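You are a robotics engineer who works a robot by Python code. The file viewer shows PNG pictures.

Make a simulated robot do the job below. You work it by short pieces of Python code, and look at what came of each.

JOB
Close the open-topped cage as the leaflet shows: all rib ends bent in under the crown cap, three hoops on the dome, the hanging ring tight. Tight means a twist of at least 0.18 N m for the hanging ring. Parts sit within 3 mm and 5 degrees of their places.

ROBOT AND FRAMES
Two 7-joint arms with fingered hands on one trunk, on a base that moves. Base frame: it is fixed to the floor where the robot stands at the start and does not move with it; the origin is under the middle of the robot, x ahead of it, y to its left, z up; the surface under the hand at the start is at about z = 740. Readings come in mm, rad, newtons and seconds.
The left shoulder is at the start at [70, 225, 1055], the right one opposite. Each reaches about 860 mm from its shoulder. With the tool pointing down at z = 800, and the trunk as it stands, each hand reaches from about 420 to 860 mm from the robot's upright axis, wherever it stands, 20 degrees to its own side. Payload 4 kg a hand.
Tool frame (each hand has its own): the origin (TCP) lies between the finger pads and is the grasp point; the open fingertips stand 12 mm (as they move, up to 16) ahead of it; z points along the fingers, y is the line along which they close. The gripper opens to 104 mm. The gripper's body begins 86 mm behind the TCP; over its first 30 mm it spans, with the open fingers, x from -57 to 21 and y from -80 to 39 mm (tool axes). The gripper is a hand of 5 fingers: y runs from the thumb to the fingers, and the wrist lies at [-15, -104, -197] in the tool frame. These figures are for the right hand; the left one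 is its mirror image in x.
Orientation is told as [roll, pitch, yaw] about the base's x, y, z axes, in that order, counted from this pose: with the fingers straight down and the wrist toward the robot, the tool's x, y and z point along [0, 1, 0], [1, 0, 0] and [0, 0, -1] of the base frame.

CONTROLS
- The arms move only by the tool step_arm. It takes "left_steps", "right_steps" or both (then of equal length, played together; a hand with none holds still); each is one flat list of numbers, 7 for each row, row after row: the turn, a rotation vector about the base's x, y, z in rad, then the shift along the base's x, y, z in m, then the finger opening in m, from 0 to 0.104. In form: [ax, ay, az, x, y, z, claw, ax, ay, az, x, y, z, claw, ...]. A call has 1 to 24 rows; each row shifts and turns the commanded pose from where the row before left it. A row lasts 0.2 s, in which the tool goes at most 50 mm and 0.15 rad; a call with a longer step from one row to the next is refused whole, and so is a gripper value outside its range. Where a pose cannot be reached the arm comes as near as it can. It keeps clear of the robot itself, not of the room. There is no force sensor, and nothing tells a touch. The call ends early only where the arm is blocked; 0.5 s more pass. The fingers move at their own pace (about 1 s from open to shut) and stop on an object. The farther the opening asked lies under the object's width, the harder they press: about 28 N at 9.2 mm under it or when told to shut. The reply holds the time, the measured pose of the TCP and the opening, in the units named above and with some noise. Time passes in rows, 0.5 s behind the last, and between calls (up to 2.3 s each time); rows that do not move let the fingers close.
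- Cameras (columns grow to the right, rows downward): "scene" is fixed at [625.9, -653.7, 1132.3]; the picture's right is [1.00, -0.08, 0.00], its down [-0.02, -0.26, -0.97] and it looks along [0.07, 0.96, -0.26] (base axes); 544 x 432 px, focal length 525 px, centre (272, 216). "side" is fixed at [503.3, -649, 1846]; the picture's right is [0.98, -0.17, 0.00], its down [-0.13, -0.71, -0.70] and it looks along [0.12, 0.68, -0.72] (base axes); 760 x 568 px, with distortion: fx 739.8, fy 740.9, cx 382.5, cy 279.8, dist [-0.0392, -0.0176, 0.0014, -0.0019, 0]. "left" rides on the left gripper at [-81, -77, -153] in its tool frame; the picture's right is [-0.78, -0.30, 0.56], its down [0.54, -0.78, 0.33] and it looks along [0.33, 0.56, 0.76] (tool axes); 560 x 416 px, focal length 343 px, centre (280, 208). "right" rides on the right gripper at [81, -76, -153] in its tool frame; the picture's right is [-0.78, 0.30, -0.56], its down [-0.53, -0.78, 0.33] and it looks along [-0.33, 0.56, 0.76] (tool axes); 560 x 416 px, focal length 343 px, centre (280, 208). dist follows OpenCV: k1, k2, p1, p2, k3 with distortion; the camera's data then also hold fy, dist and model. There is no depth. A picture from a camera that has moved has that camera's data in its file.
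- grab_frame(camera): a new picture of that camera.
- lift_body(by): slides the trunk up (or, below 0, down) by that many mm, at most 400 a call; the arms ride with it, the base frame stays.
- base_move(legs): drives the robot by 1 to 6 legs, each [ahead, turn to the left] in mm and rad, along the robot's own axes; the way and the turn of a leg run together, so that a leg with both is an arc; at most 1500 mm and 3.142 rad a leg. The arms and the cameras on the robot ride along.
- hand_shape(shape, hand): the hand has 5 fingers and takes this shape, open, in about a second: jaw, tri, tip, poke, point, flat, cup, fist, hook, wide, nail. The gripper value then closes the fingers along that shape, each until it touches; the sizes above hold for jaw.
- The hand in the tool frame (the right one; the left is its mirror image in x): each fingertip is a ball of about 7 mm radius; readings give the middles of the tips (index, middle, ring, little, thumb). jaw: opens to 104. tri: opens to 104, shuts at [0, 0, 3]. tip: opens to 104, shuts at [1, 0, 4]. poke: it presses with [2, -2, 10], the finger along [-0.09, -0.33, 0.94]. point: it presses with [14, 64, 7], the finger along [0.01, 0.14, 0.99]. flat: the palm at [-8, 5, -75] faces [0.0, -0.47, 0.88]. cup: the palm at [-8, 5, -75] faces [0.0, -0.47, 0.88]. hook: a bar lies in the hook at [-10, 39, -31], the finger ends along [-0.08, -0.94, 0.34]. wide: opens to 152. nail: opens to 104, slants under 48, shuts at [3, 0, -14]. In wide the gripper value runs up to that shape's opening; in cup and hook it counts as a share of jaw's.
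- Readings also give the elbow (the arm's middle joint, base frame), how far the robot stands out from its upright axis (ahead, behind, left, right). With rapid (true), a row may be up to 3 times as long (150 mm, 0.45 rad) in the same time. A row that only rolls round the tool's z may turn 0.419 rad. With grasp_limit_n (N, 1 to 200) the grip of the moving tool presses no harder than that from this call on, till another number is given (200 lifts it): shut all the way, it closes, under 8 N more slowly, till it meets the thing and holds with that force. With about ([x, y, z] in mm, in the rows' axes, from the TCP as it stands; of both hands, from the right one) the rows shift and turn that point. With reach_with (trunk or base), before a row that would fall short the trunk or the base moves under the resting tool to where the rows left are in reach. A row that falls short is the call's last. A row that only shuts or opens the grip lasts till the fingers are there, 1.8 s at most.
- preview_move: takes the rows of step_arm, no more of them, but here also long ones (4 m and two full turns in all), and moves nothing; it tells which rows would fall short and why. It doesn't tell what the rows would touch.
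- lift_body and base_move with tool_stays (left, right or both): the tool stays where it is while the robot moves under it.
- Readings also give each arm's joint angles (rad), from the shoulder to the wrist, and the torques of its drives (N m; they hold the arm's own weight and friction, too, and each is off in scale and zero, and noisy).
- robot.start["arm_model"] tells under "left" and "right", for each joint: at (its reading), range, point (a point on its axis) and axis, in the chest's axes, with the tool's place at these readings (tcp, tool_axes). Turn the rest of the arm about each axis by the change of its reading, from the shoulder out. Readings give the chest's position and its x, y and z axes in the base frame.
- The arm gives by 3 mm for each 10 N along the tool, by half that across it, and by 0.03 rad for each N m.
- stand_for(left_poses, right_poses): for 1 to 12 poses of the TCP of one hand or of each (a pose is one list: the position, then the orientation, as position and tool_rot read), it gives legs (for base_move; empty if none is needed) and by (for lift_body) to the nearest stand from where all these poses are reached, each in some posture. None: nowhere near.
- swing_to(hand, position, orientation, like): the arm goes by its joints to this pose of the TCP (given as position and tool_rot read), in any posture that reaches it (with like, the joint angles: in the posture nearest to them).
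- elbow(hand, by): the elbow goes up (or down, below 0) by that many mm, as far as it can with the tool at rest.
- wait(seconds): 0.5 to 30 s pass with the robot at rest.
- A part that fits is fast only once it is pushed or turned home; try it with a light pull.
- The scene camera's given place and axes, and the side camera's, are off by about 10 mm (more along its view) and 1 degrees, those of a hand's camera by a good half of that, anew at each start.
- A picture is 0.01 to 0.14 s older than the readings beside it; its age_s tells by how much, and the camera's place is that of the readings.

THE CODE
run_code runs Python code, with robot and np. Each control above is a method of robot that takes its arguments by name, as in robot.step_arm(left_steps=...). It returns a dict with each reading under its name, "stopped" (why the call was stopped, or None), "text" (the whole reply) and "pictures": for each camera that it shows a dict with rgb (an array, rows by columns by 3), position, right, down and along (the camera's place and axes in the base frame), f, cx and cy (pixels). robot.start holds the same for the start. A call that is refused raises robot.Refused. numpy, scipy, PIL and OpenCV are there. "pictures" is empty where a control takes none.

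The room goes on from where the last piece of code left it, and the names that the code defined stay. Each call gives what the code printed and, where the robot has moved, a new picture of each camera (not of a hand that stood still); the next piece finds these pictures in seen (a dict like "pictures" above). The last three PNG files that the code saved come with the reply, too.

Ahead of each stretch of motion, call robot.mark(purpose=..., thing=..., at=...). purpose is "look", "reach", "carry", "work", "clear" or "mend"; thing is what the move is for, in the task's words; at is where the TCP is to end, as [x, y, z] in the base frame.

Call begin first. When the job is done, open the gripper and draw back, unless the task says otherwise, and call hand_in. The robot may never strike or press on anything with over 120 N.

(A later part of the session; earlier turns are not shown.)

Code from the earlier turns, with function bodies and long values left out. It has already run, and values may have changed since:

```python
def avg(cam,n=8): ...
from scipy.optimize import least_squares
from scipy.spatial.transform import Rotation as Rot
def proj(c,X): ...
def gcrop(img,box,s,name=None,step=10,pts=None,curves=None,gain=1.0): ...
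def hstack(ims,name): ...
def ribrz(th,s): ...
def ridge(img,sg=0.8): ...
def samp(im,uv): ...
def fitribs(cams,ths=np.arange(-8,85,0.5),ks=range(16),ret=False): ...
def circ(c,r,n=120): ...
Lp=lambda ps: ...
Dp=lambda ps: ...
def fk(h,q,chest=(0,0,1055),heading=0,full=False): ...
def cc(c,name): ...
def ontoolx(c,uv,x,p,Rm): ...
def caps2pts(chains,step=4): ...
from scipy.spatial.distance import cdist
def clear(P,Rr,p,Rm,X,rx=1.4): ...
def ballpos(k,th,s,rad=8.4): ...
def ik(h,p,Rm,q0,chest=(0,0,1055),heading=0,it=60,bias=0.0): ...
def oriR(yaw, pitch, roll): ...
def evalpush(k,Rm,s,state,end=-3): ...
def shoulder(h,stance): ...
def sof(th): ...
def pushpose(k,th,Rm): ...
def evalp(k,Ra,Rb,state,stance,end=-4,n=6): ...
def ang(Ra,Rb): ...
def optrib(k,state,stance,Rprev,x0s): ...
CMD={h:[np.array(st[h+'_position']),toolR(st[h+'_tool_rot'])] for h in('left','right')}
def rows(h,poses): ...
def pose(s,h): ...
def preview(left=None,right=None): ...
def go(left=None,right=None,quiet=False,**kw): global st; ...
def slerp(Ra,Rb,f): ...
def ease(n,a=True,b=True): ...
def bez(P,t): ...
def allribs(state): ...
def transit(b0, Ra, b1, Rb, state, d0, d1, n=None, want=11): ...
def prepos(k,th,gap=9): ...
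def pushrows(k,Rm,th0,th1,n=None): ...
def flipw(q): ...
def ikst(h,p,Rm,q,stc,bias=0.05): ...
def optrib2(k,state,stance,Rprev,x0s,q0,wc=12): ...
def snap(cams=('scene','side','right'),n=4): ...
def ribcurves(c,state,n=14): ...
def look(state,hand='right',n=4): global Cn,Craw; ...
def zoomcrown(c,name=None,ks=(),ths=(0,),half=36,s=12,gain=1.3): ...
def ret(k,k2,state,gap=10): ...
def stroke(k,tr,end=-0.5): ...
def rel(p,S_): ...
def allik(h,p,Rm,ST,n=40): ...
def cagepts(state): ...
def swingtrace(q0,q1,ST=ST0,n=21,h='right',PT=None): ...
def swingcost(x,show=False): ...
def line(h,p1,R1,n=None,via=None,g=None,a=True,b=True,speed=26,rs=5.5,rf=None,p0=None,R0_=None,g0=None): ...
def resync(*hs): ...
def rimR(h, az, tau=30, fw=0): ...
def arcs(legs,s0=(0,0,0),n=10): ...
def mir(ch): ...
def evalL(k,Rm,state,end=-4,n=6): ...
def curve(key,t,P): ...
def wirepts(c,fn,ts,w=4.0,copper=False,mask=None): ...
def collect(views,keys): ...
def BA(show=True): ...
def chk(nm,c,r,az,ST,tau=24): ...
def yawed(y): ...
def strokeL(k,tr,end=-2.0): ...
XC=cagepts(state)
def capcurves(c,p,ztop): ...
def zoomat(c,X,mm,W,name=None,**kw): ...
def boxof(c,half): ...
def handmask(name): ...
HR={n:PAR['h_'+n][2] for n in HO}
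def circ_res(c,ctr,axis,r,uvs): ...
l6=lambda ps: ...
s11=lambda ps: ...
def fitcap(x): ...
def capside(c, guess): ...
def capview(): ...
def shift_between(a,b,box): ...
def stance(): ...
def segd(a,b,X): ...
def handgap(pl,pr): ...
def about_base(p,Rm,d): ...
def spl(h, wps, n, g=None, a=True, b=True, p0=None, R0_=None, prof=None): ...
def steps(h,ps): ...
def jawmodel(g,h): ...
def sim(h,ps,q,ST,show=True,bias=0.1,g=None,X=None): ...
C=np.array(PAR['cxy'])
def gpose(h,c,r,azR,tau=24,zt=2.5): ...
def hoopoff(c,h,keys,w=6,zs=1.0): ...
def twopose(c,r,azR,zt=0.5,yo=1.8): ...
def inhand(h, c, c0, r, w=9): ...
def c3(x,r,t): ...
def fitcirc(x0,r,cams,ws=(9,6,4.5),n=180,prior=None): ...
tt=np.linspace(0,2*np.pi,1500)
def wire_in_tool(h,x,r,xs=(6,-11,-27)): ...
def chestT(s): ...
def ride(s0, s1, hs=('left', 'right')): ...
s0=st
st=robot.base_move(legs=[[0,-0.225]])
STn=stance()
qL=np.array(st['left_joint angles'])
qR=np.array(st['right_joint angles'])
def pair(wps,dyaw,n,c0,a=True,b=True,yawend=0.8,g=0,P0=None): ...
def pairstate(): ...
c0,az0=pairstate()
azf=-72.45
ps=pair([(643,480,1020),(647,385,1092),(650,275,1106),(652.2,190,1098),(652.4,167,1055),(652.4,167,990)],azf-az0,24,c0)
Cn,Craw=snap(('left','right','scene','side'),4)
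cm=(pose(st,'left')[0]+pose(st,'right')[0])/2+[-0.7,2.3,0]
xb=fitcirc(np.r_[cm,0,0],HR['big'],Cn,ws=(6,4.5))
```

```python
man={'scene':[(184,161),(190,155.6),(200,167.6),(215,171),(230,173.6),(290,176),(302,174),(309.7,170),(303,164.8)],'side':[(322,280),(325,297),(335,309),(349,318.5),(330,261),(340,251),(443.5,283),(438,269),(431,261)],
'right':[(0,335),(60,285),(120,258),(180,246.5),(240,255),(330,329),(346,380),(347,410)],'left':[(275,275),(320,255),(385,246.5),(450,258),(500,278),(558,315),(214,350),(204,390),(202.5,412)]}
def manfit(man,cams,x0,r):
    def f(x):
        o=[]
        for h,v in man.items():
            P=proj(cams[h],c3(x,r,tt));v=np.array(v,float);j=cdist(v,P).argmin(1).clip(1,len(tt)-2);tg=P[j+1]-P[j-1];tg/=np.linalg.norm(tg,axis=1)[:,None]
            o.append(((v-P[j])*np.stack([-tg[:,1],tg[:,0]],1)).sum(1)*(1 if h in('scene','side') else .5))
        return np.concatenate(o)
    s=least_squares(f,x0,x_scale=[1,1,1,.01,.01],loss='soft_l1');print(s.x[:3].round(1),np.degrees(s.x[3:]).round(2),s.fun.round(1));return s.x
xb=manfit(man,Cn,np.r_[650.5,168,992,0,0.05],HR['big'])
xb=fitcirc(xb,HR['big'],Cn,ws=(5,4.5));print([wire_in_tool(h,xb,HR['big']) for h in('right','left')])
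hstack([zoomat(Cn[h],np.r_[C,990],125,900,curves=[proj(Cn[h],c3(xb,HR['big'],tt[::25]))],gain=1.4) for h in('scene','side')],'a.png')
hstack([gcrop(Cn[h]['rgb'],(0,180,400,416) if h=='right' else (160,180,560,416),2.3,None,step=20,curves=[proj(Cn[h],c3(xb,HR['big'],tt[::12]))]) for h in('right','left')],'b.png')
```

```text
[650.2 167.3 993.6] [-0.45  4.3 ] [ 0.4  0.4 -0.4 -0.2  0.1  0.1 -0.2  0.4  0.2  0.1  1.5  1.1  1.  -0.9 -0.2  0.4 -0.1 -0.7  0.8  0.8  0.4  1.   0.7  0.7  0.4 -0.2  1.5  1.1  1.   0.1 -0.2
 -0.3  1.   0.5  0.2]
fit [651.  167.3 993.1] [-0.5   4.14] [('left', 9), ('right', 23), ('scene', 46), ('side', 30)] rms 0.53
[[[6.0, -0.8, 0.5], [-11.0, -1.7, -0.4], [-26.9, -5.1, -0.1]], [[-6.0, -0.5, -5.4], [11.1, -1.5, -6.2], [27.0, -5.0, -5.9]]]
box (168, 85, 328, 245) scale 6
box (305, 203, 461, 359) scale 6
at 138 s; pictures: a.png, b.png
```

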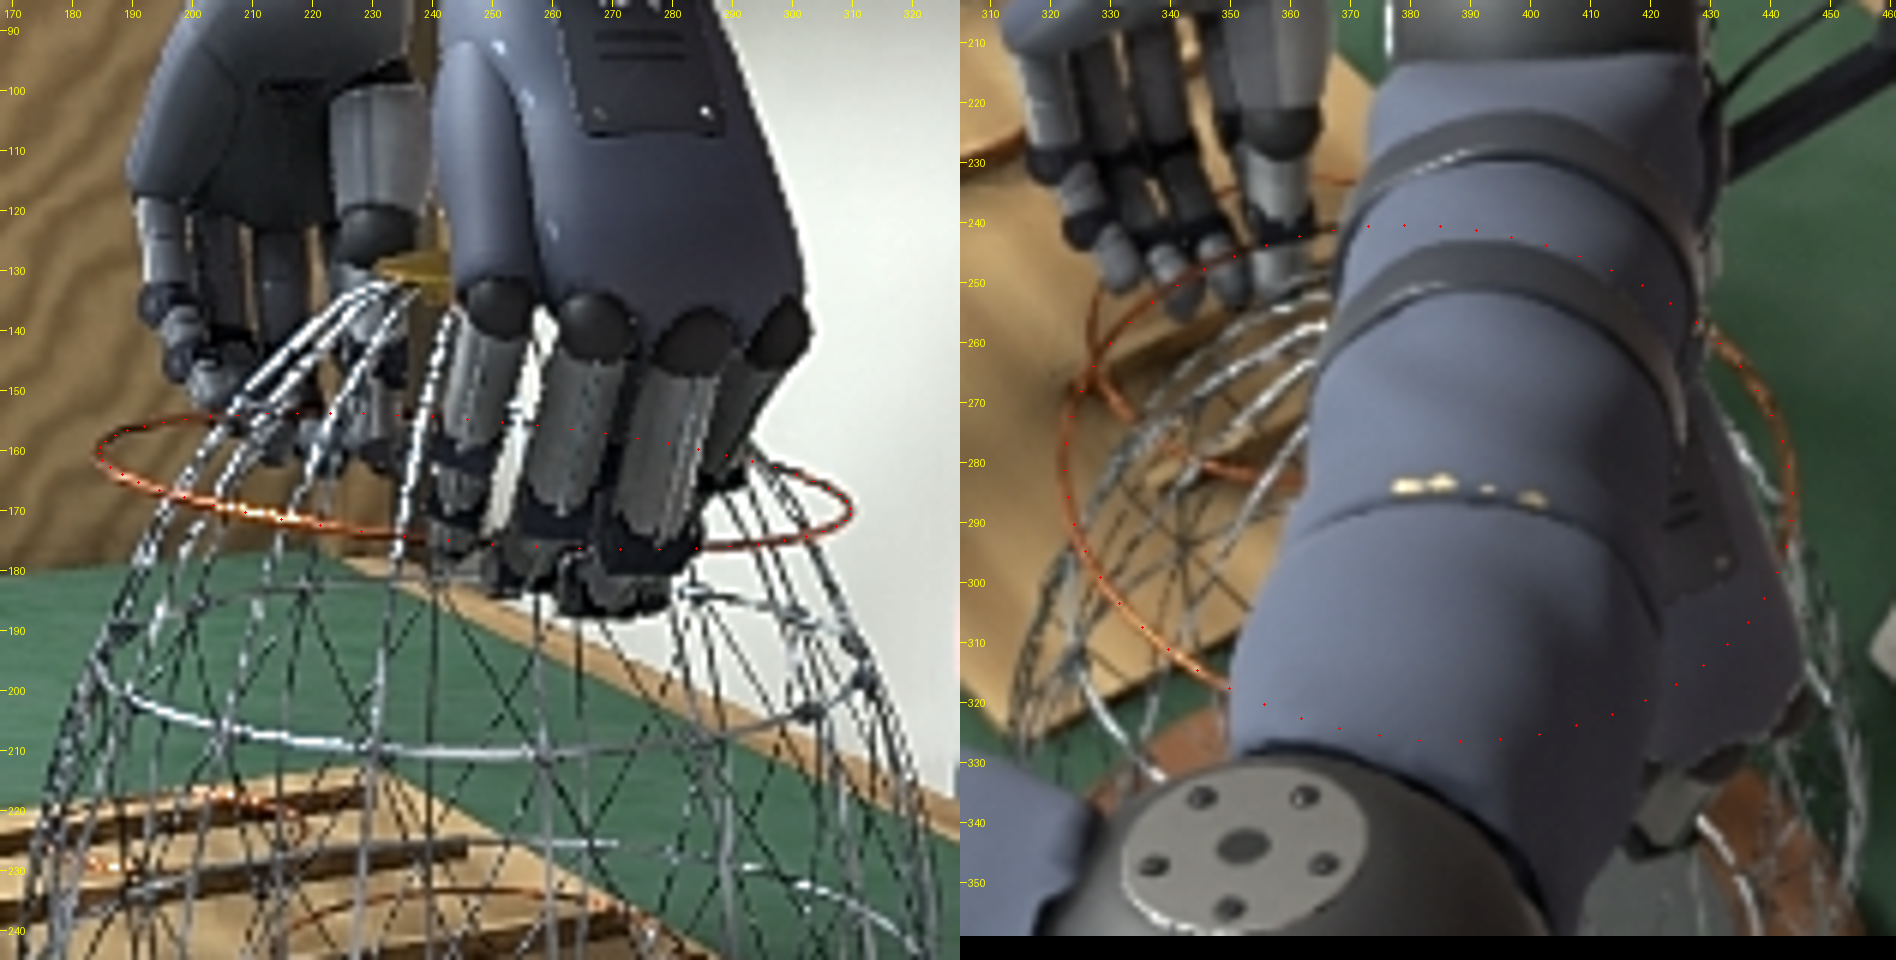

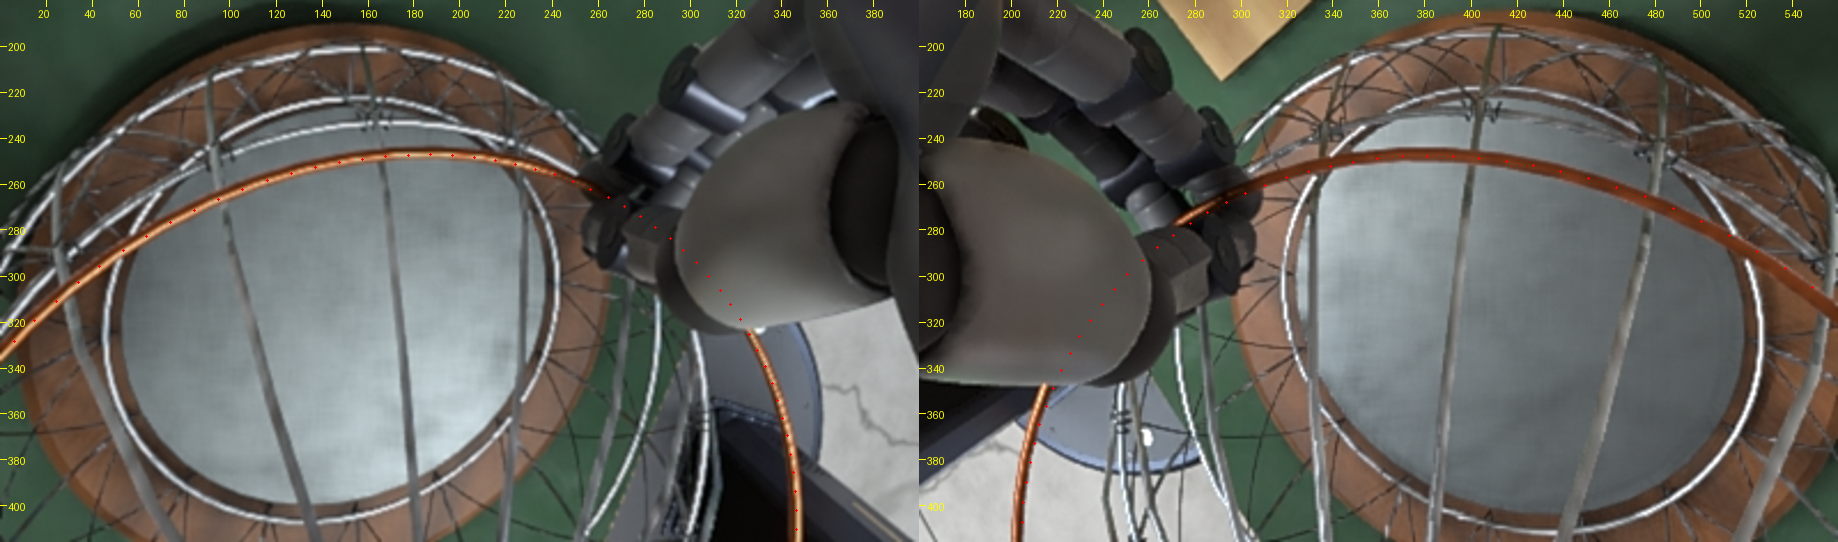

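```python
def moveheld(x,cto,n,g=0,hs=('left','right'),lead=1.4,level=1.0):
    o={h:[] for h in hs};rv=-np.array([x[3],x[4],0])*level
    for f in ease(n):
        u=min(1,f*lead);Rz=Rot.from_rotvec(rv*u).as_matrix();c=x[:3]+(np.array(cto)-x[:3])*np.array([u,u,f])
        for h in hs:o[h].append((c+Rz@(CMD[h][0]-x[:3]),Rz@CMD[h][1],g))
    return o
ps=moveheld(xb,np.r_[C,966],6);go(**ps);print(st['right_fingertips'],st['left_fingertips'])
Cn,Craw=snap(('left','right','scene','side'),4)
xb=fitcirc(np.r_[C,966,0,0],HR['big'],Cn,ws=(8,5,4.5));print([wire_in_tool(h,xb,HR['big']) for h in('right','left')])
def showhoop(x,r,mm=125):
    hstack([zoomat(Cn[h],x[:3],mm,900,curves=[proj(Cn[h],c3(x,r,tt[::25]))],gain=1.4) for h in('scene','side')],'a.png')
    hstack([gcrop(Cn[h]['rgb'],(0,180,400,416) if h=='right' else (160,180,560,416),2.3,None,step=20,curves=[proj(Cn[h],c3(x,r,tt[::12]))]) for h in('right','left')],'b.png')
showhoop(xb,HR['big'])
```

```text
left t 139.4 pos [623.8 260.5 962.2] err [-0.17 -1.38 -0.15] rot err [ 0.51 -0.02 -0.13] grip 0.0 
   q [1.6, -0.068, -1.669, 1.29, 1.484, -1.66, 2.782] tau [19.0, -0.29, 6.63, -0.55, -0.1, -0.45, 0.04]
right t 139.4 pos [681.5  75.9 966. ] err [-1.24 -0.16  2.31] rot err [0.01 0.49 0.33] grip 0.0 
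   q [1.883, 1.019, -2.011, 1.95, -1.66, 1.527, -0.51] tau [11.16, -0.4, 8.52, -0.9, -0.31, 0.19, 0.15]
[[6.3, 4.2, 3.4], [-11.8, 4.4, 3.0], [-28.2, 1.0, 0.3], [-42.7, 2.4, -13.0], [0.4, -7.3, 3.4]] [[-5.7, 3.6, 2.9], [11.1, 5.0, 3.1], [27.9, 0.8, 0.4], [42.9, 3.4, -12.5], [0.1, -3.5, 2.4]]
fit [650.5 170.3 967. ] [0.26 0.72] [('left', 9), ('right', 24), ('scene', 22), ('side', 23)] rms 0.59
[[[5.9, -1.8, 1.0], [-11.0, -2.7, -0.0], [-27.0, -6.1, 0.1]], [[-6.0, 0.7, -6.0], [11.0, -0.0, -7.1], [27.0, -3.3, -7.1]]]
box (168, 101, 326, 259) scale 6
box (305, 213, 459, 367) scale 6
at 139 s; pictures: scene, right, left, side, a.png, b.png
```

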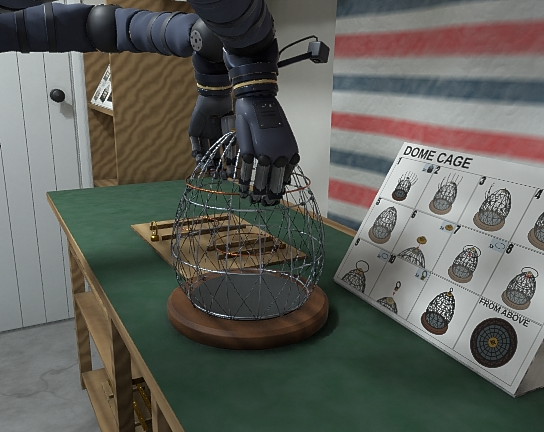

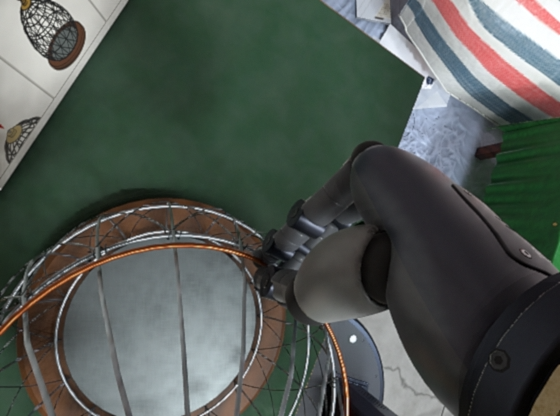

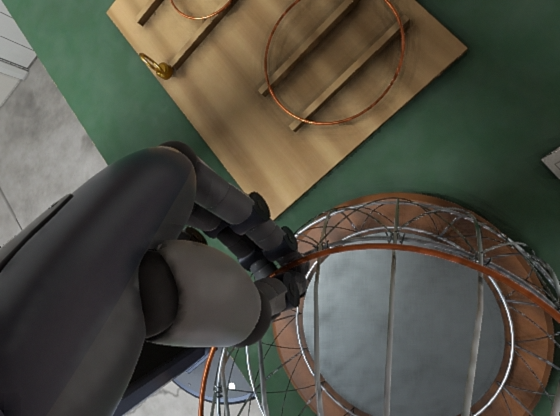

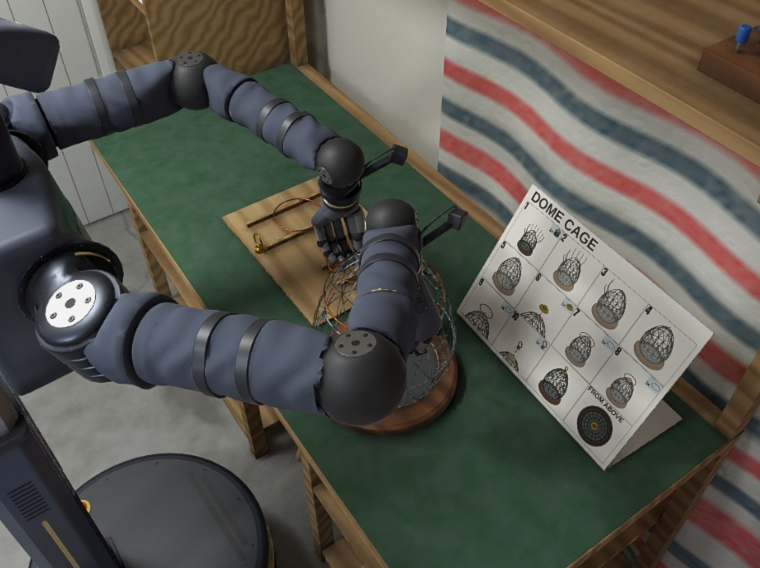

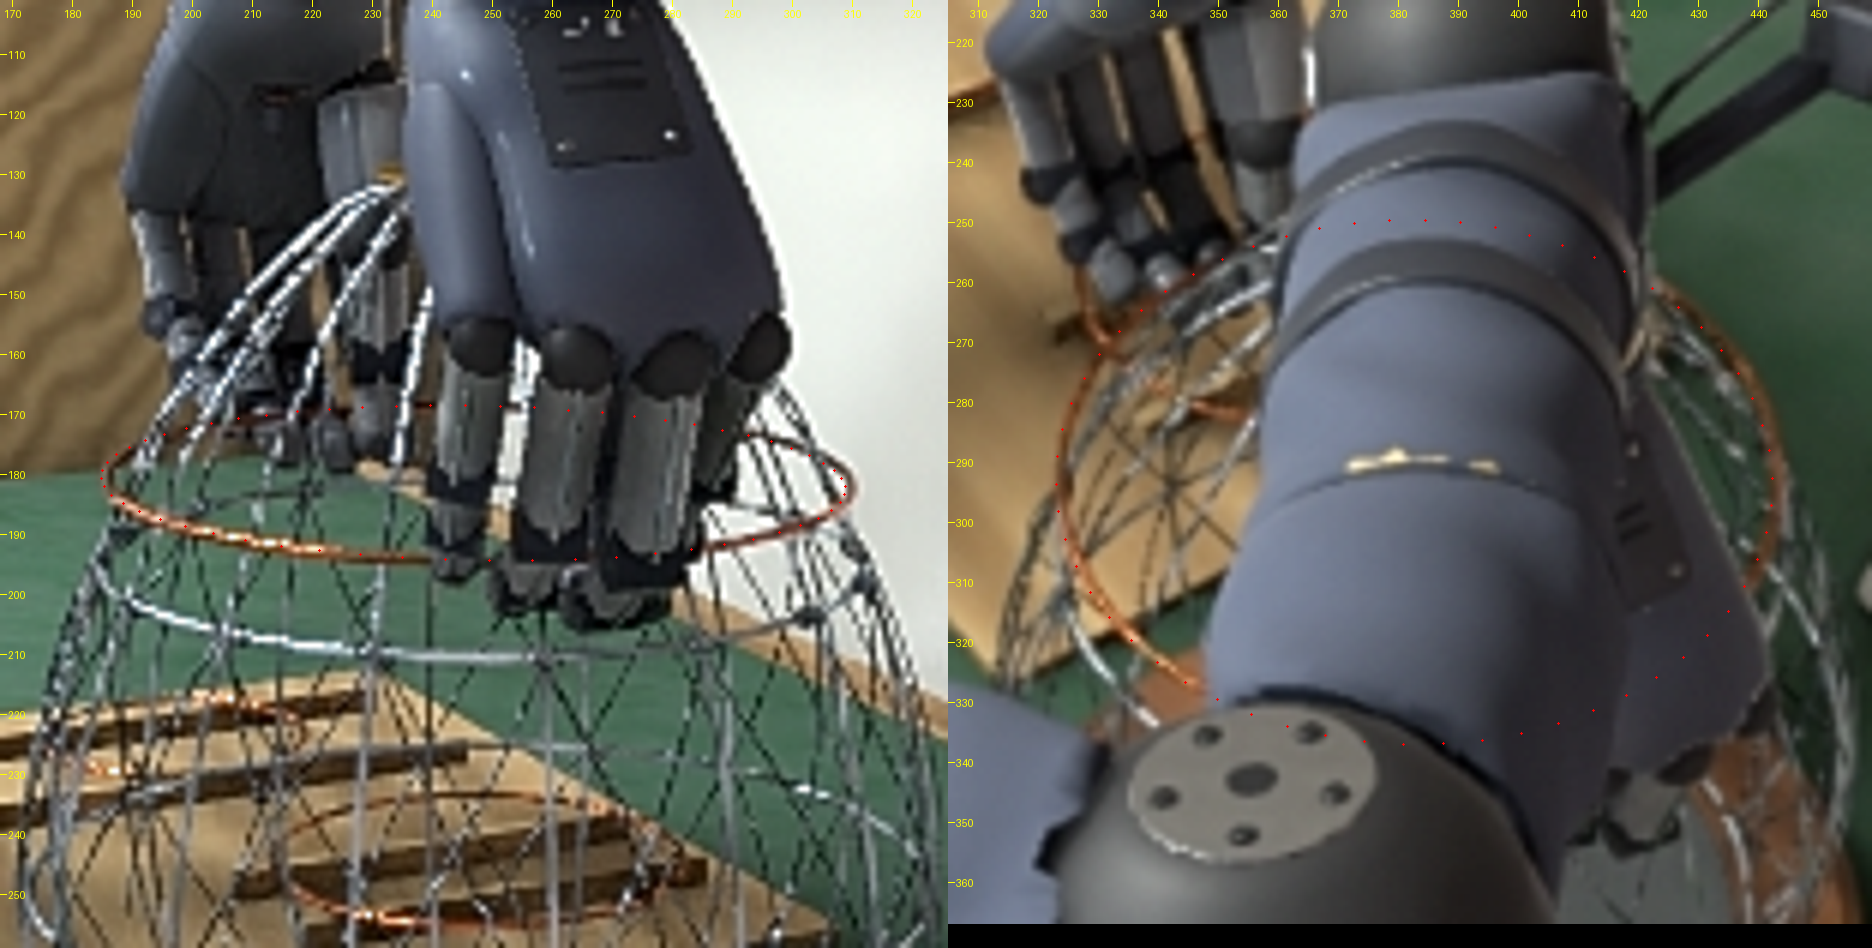

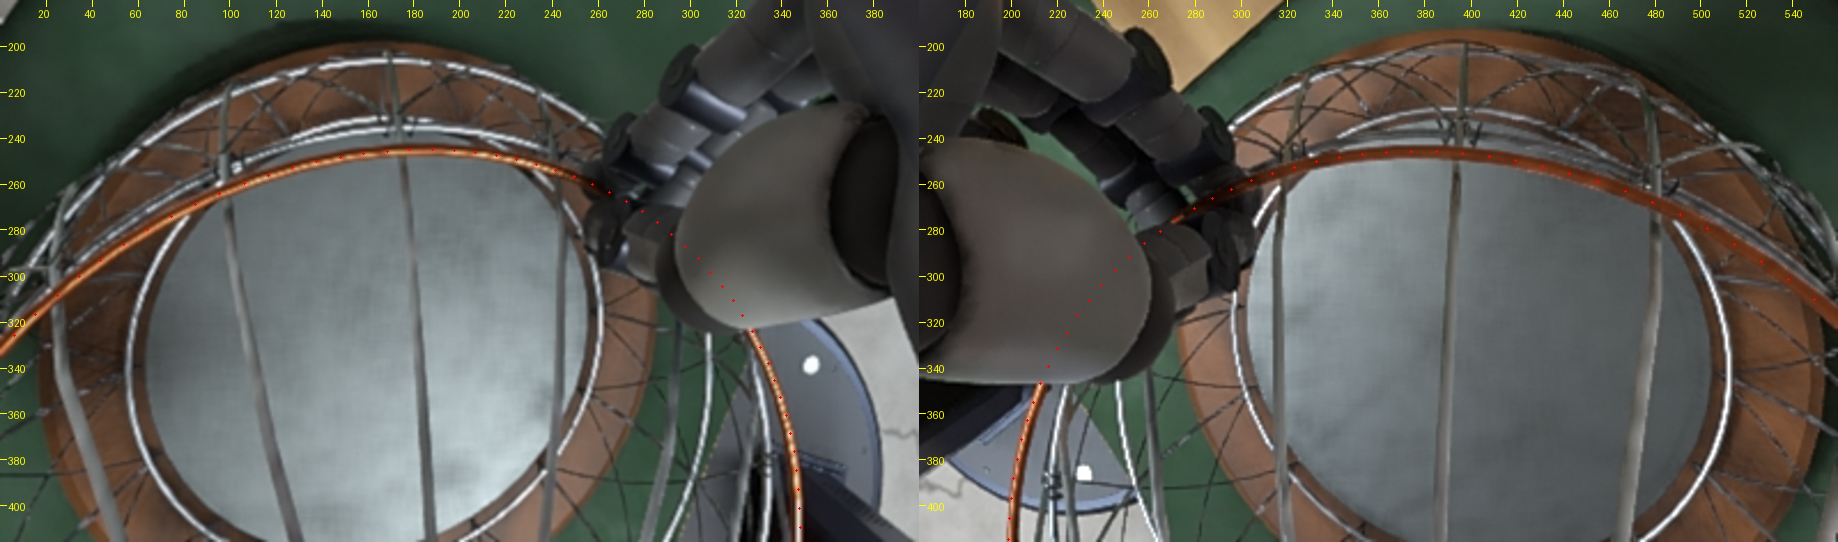

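```python
Cs=cc(avg('scene',10),'scene')
prof=np.array([(101.7,945),(98.3,955),(94.3,965),(90.5,974),(75,998.5),(57,1019.5)])
def ribp(k,pr):
    a=np.radians(6.28+22.5*k);return np.stack([C[0]+pr[:,0]*np.cos(a),C[1]+pr[:,0]*np.sin(a),pr[:,1]],1)
cv=[proj(Cs,ribp(k,prof)) for k in(0,15,7,8)]+[proj(Cs,c3(xb,HR['big'],tt[::25]))]
hstack([gcrop(Cs['rgb'],(175,155,215,205),20,curves=cv,gain=1.4),gcrop(Cs['rgb'],(285,155,325,205),20,curves=cv,gain=1.1)],'a.png')
```

```text
at 139 s; pictures: a.png
```

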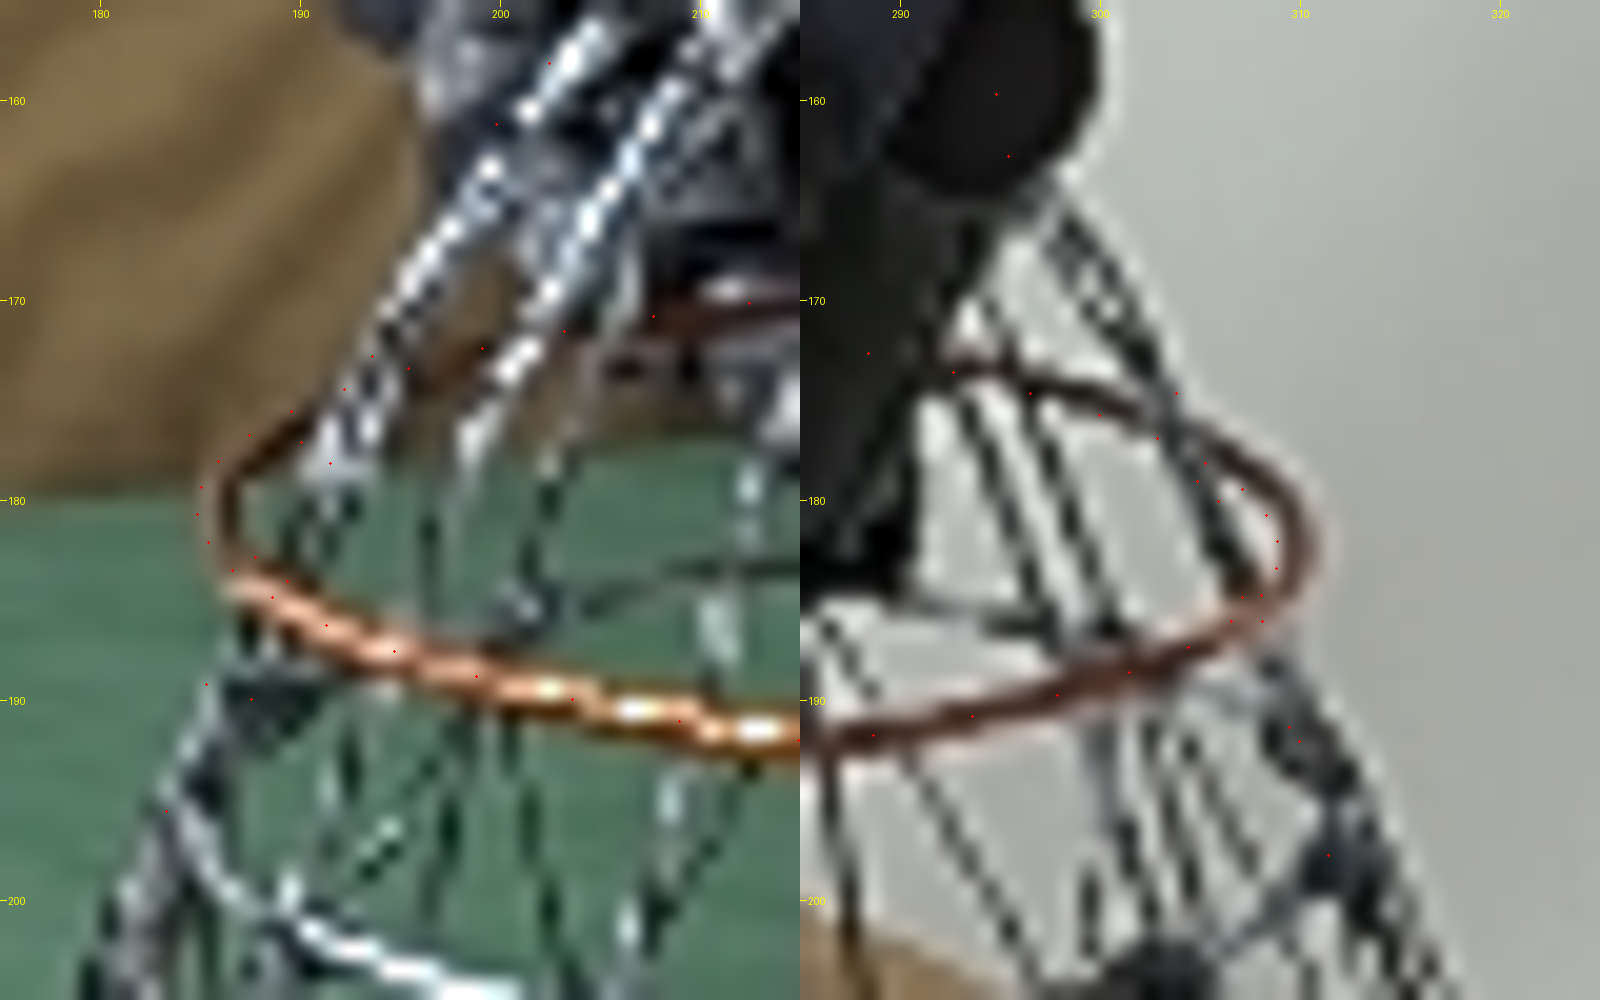

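```python
ps={h:[(CMD[h][0]+np.array([0,-0.6,-6.5])*f,CMD[h][1],0) for f in(.45,.8,1)] for h in('left','right')}
go(**ps);print(st['right_fingertips'],st['left_fingertips'])
Cn,Craw=snap(('left','right','scene','side'),4)
xb=fitcirc(np.r_[C,962,0,0],HR['big'],Cn,ws=(6,5,4.5));print([wire_in_tool(h,xb,HR['big']) for h in('right','left')])
xs=fitcirc(xb,HR['big'],{k:Cn[k] for k in('scene','side')},ws=(5,4.5))
showhoop(xs,HR['big'])
```

```text
left t 140.5 pos [624.8 259.5 957.5] err [ 0.83 -1.78  1.65] rot err [ 0.36 -0.12 -0.17] grip 0.0 
   q [1.592, -0.07, -1.674, 1.288, 1.475, -1.653, 2.782] tau [16.87, -0.36, 5.2, -1.17, -0.01, -0.89, -0.03]
right t 140.5 pos [682.6  75.  959.7] err [-0.14 -0.46  2.51] rot err [0.24 0.35 0.18] grip 0.0 
   q [1.871, 1.021, -2.016, 1.948, -1.67, 1.517, -0.51] tau [10.44, -0.77, 7.72, -0.92, -0.15, 0.54, 0.17]
[[6.1, 3.0, 4.2], [-11.8, 4.4, 3.0], [-28.0, 0.2, -0.4], [-42.7, 2.4, -13.0], [0.4, -7.3, 3.4]] [[-5.7, 3.6, 2.9], [11.0, 3.4, 2.5], [27.9, 0.8, 0.4], [42.9, 3.4, -12.5], [0.1, -3.5, 2.4]]
fit [651.6 168.7 963.1] [0.17 0.6 ] [('left', 8), ('right', 19), ('scene', 11), ('side', 26)] rms 0.51
[[[5.9, -2.2, -1.6], [-11.0, -3.1, -2.6], [-27.0, -6.4, -2.6]], [[-6.0, -0.0, -6.2], [11.0, -0.8, -7.4], [27.0, -4.1, -7.3]]]
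fit [652.8 169.1 962.6] [0.15 0.38] [('scene', 11), ('side', 22)] rms 0.18
box (169, 103, 327, 261) scale 6
box (307, 216, 461, 370) scale 6
at 140 s; pictures: scene, right, left, side, a.png, b.png
```

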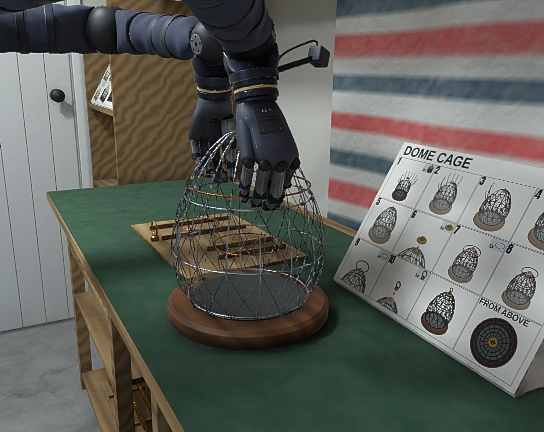

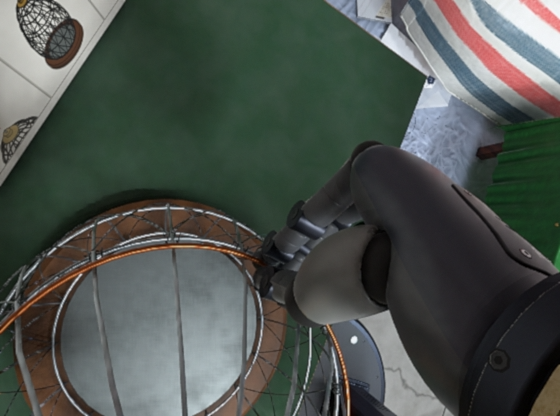

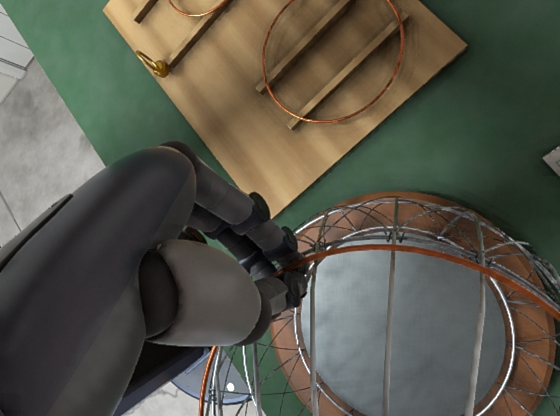

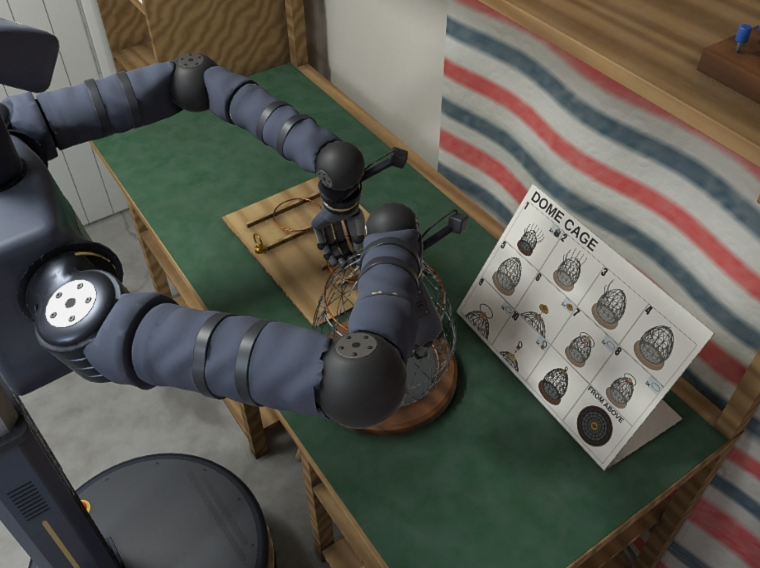

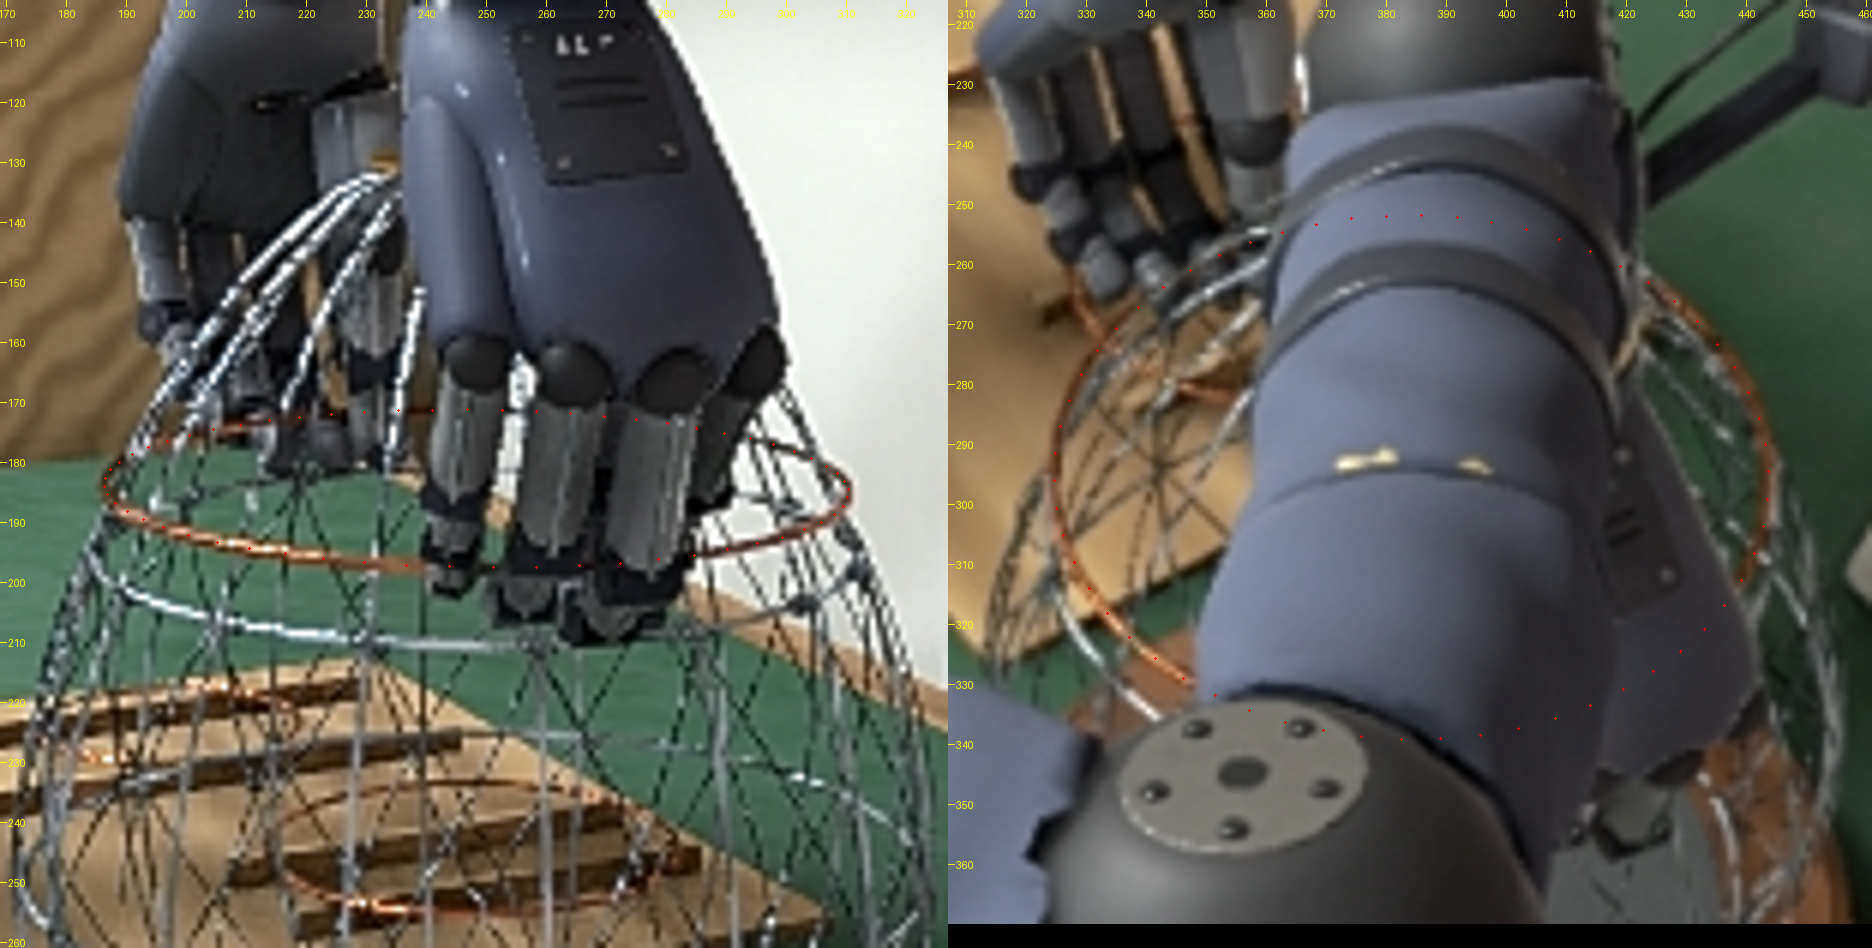

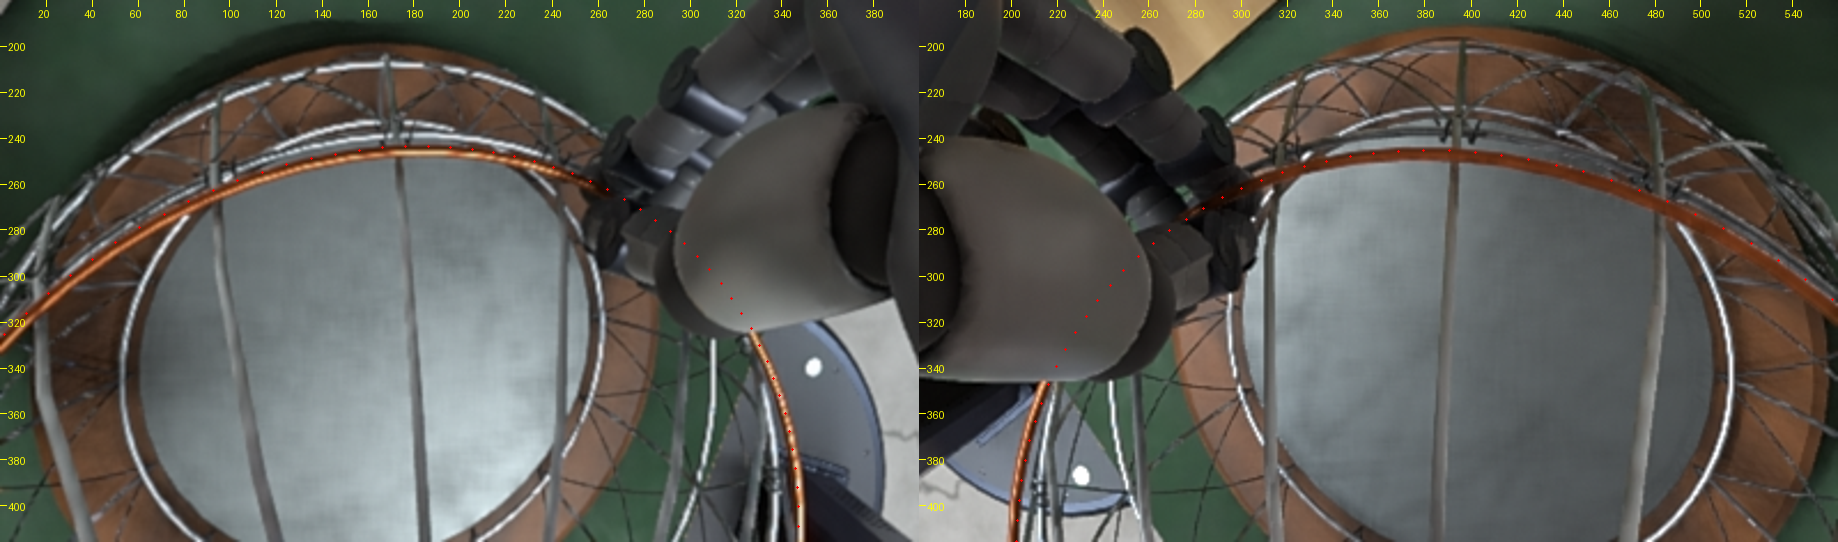

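```python
robot.mark(purpose='clear',thing='large hoop',at=[686,66,975])
ps={}
for h,up,back in(('left',3.0,17),('right',1.0,15)):
    p,Rm=CMD[h];p1=p+[0,0,up];ps[h]=[(p+[0,0,up/3],Rm,13),(p1,Rm,13),(p1,Rm,13)]+[(p1-Rm[:,2]*back*f,Rm,13) for f in(.3,.7,1)]
go(**ps);print(st['right_fingertips'],st['left_fingertips'])
Cn,Craw=snap(('left','right','scene','side'),4)
xb=fitcirc(np.r_[C,962,0,0],HR['big'],Cn,ws=(6,5,4.5));print([wire_in_tool(h,xb,HR['big'],(0,)) for h in('right','left')])
xs=fitcirc(xb,HR['big'],{k:Cn[k] for k in('scene','side')},ws=(5,4.5))
showhoop(xs,HR['big'])
```

```text
left t 142.1 pos [621.3 267.  973.4] err [ 0.52 -0.81 -0.82] rot err [ 0.54 -0.12 -0.03] grip 11.4 
   q [1.616, -0.045, -1.649, 1.316, 1.492, -1.681, 2.78] tau [18.21, -0.34, 6.56, -1.22, -0.15, -0.37, -0.02]
right t 142.1 pos [684.2  69.1 973.4] err [ 0.64 -0.47  1.44] rot err [0.17 0.54 0.27] grip 13.6 
   q [1.899, 1.044, -2.002, 1.955, -1.653, 1.548, -0.531] tau [10.9, -1.82, 8.76, -1.16, -0.15, 0.11, 0.18]
[[6.3, 13.1, 4.0], [-10.3, 13.3, 3.9], [-28.1, 14.3, -0.1], [-43.0, 17.1, -12.1], [-0.1, -14.4, 3.2]] [[-5.8, 13.2, 4.2], [11.4, 14.5, 3.6], [28.3, 13.8, 0.7], [42.7, 16.0, -13.0], [-0.2, -13.6, 2.7]]
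fit [652.8 169.  962.5] [0.49 0.04] [('left', 23), ('right', 18), ('scene', 19), ('side', 22)] rms 0.52
[[[0.1, -2.0, 13.7]], [[0.0, -0.7, 11.5]]]
fit [653.  168.8 962.8] [0.67 0.02] [('scene', 17), ('side', 23)] rms 0.21
box (169, 103, 327, 261) scale 6
box (307, 216, 461, 370) scale 6
at 142 s; pictures: scene, right, left, side, a.png, b.png
```

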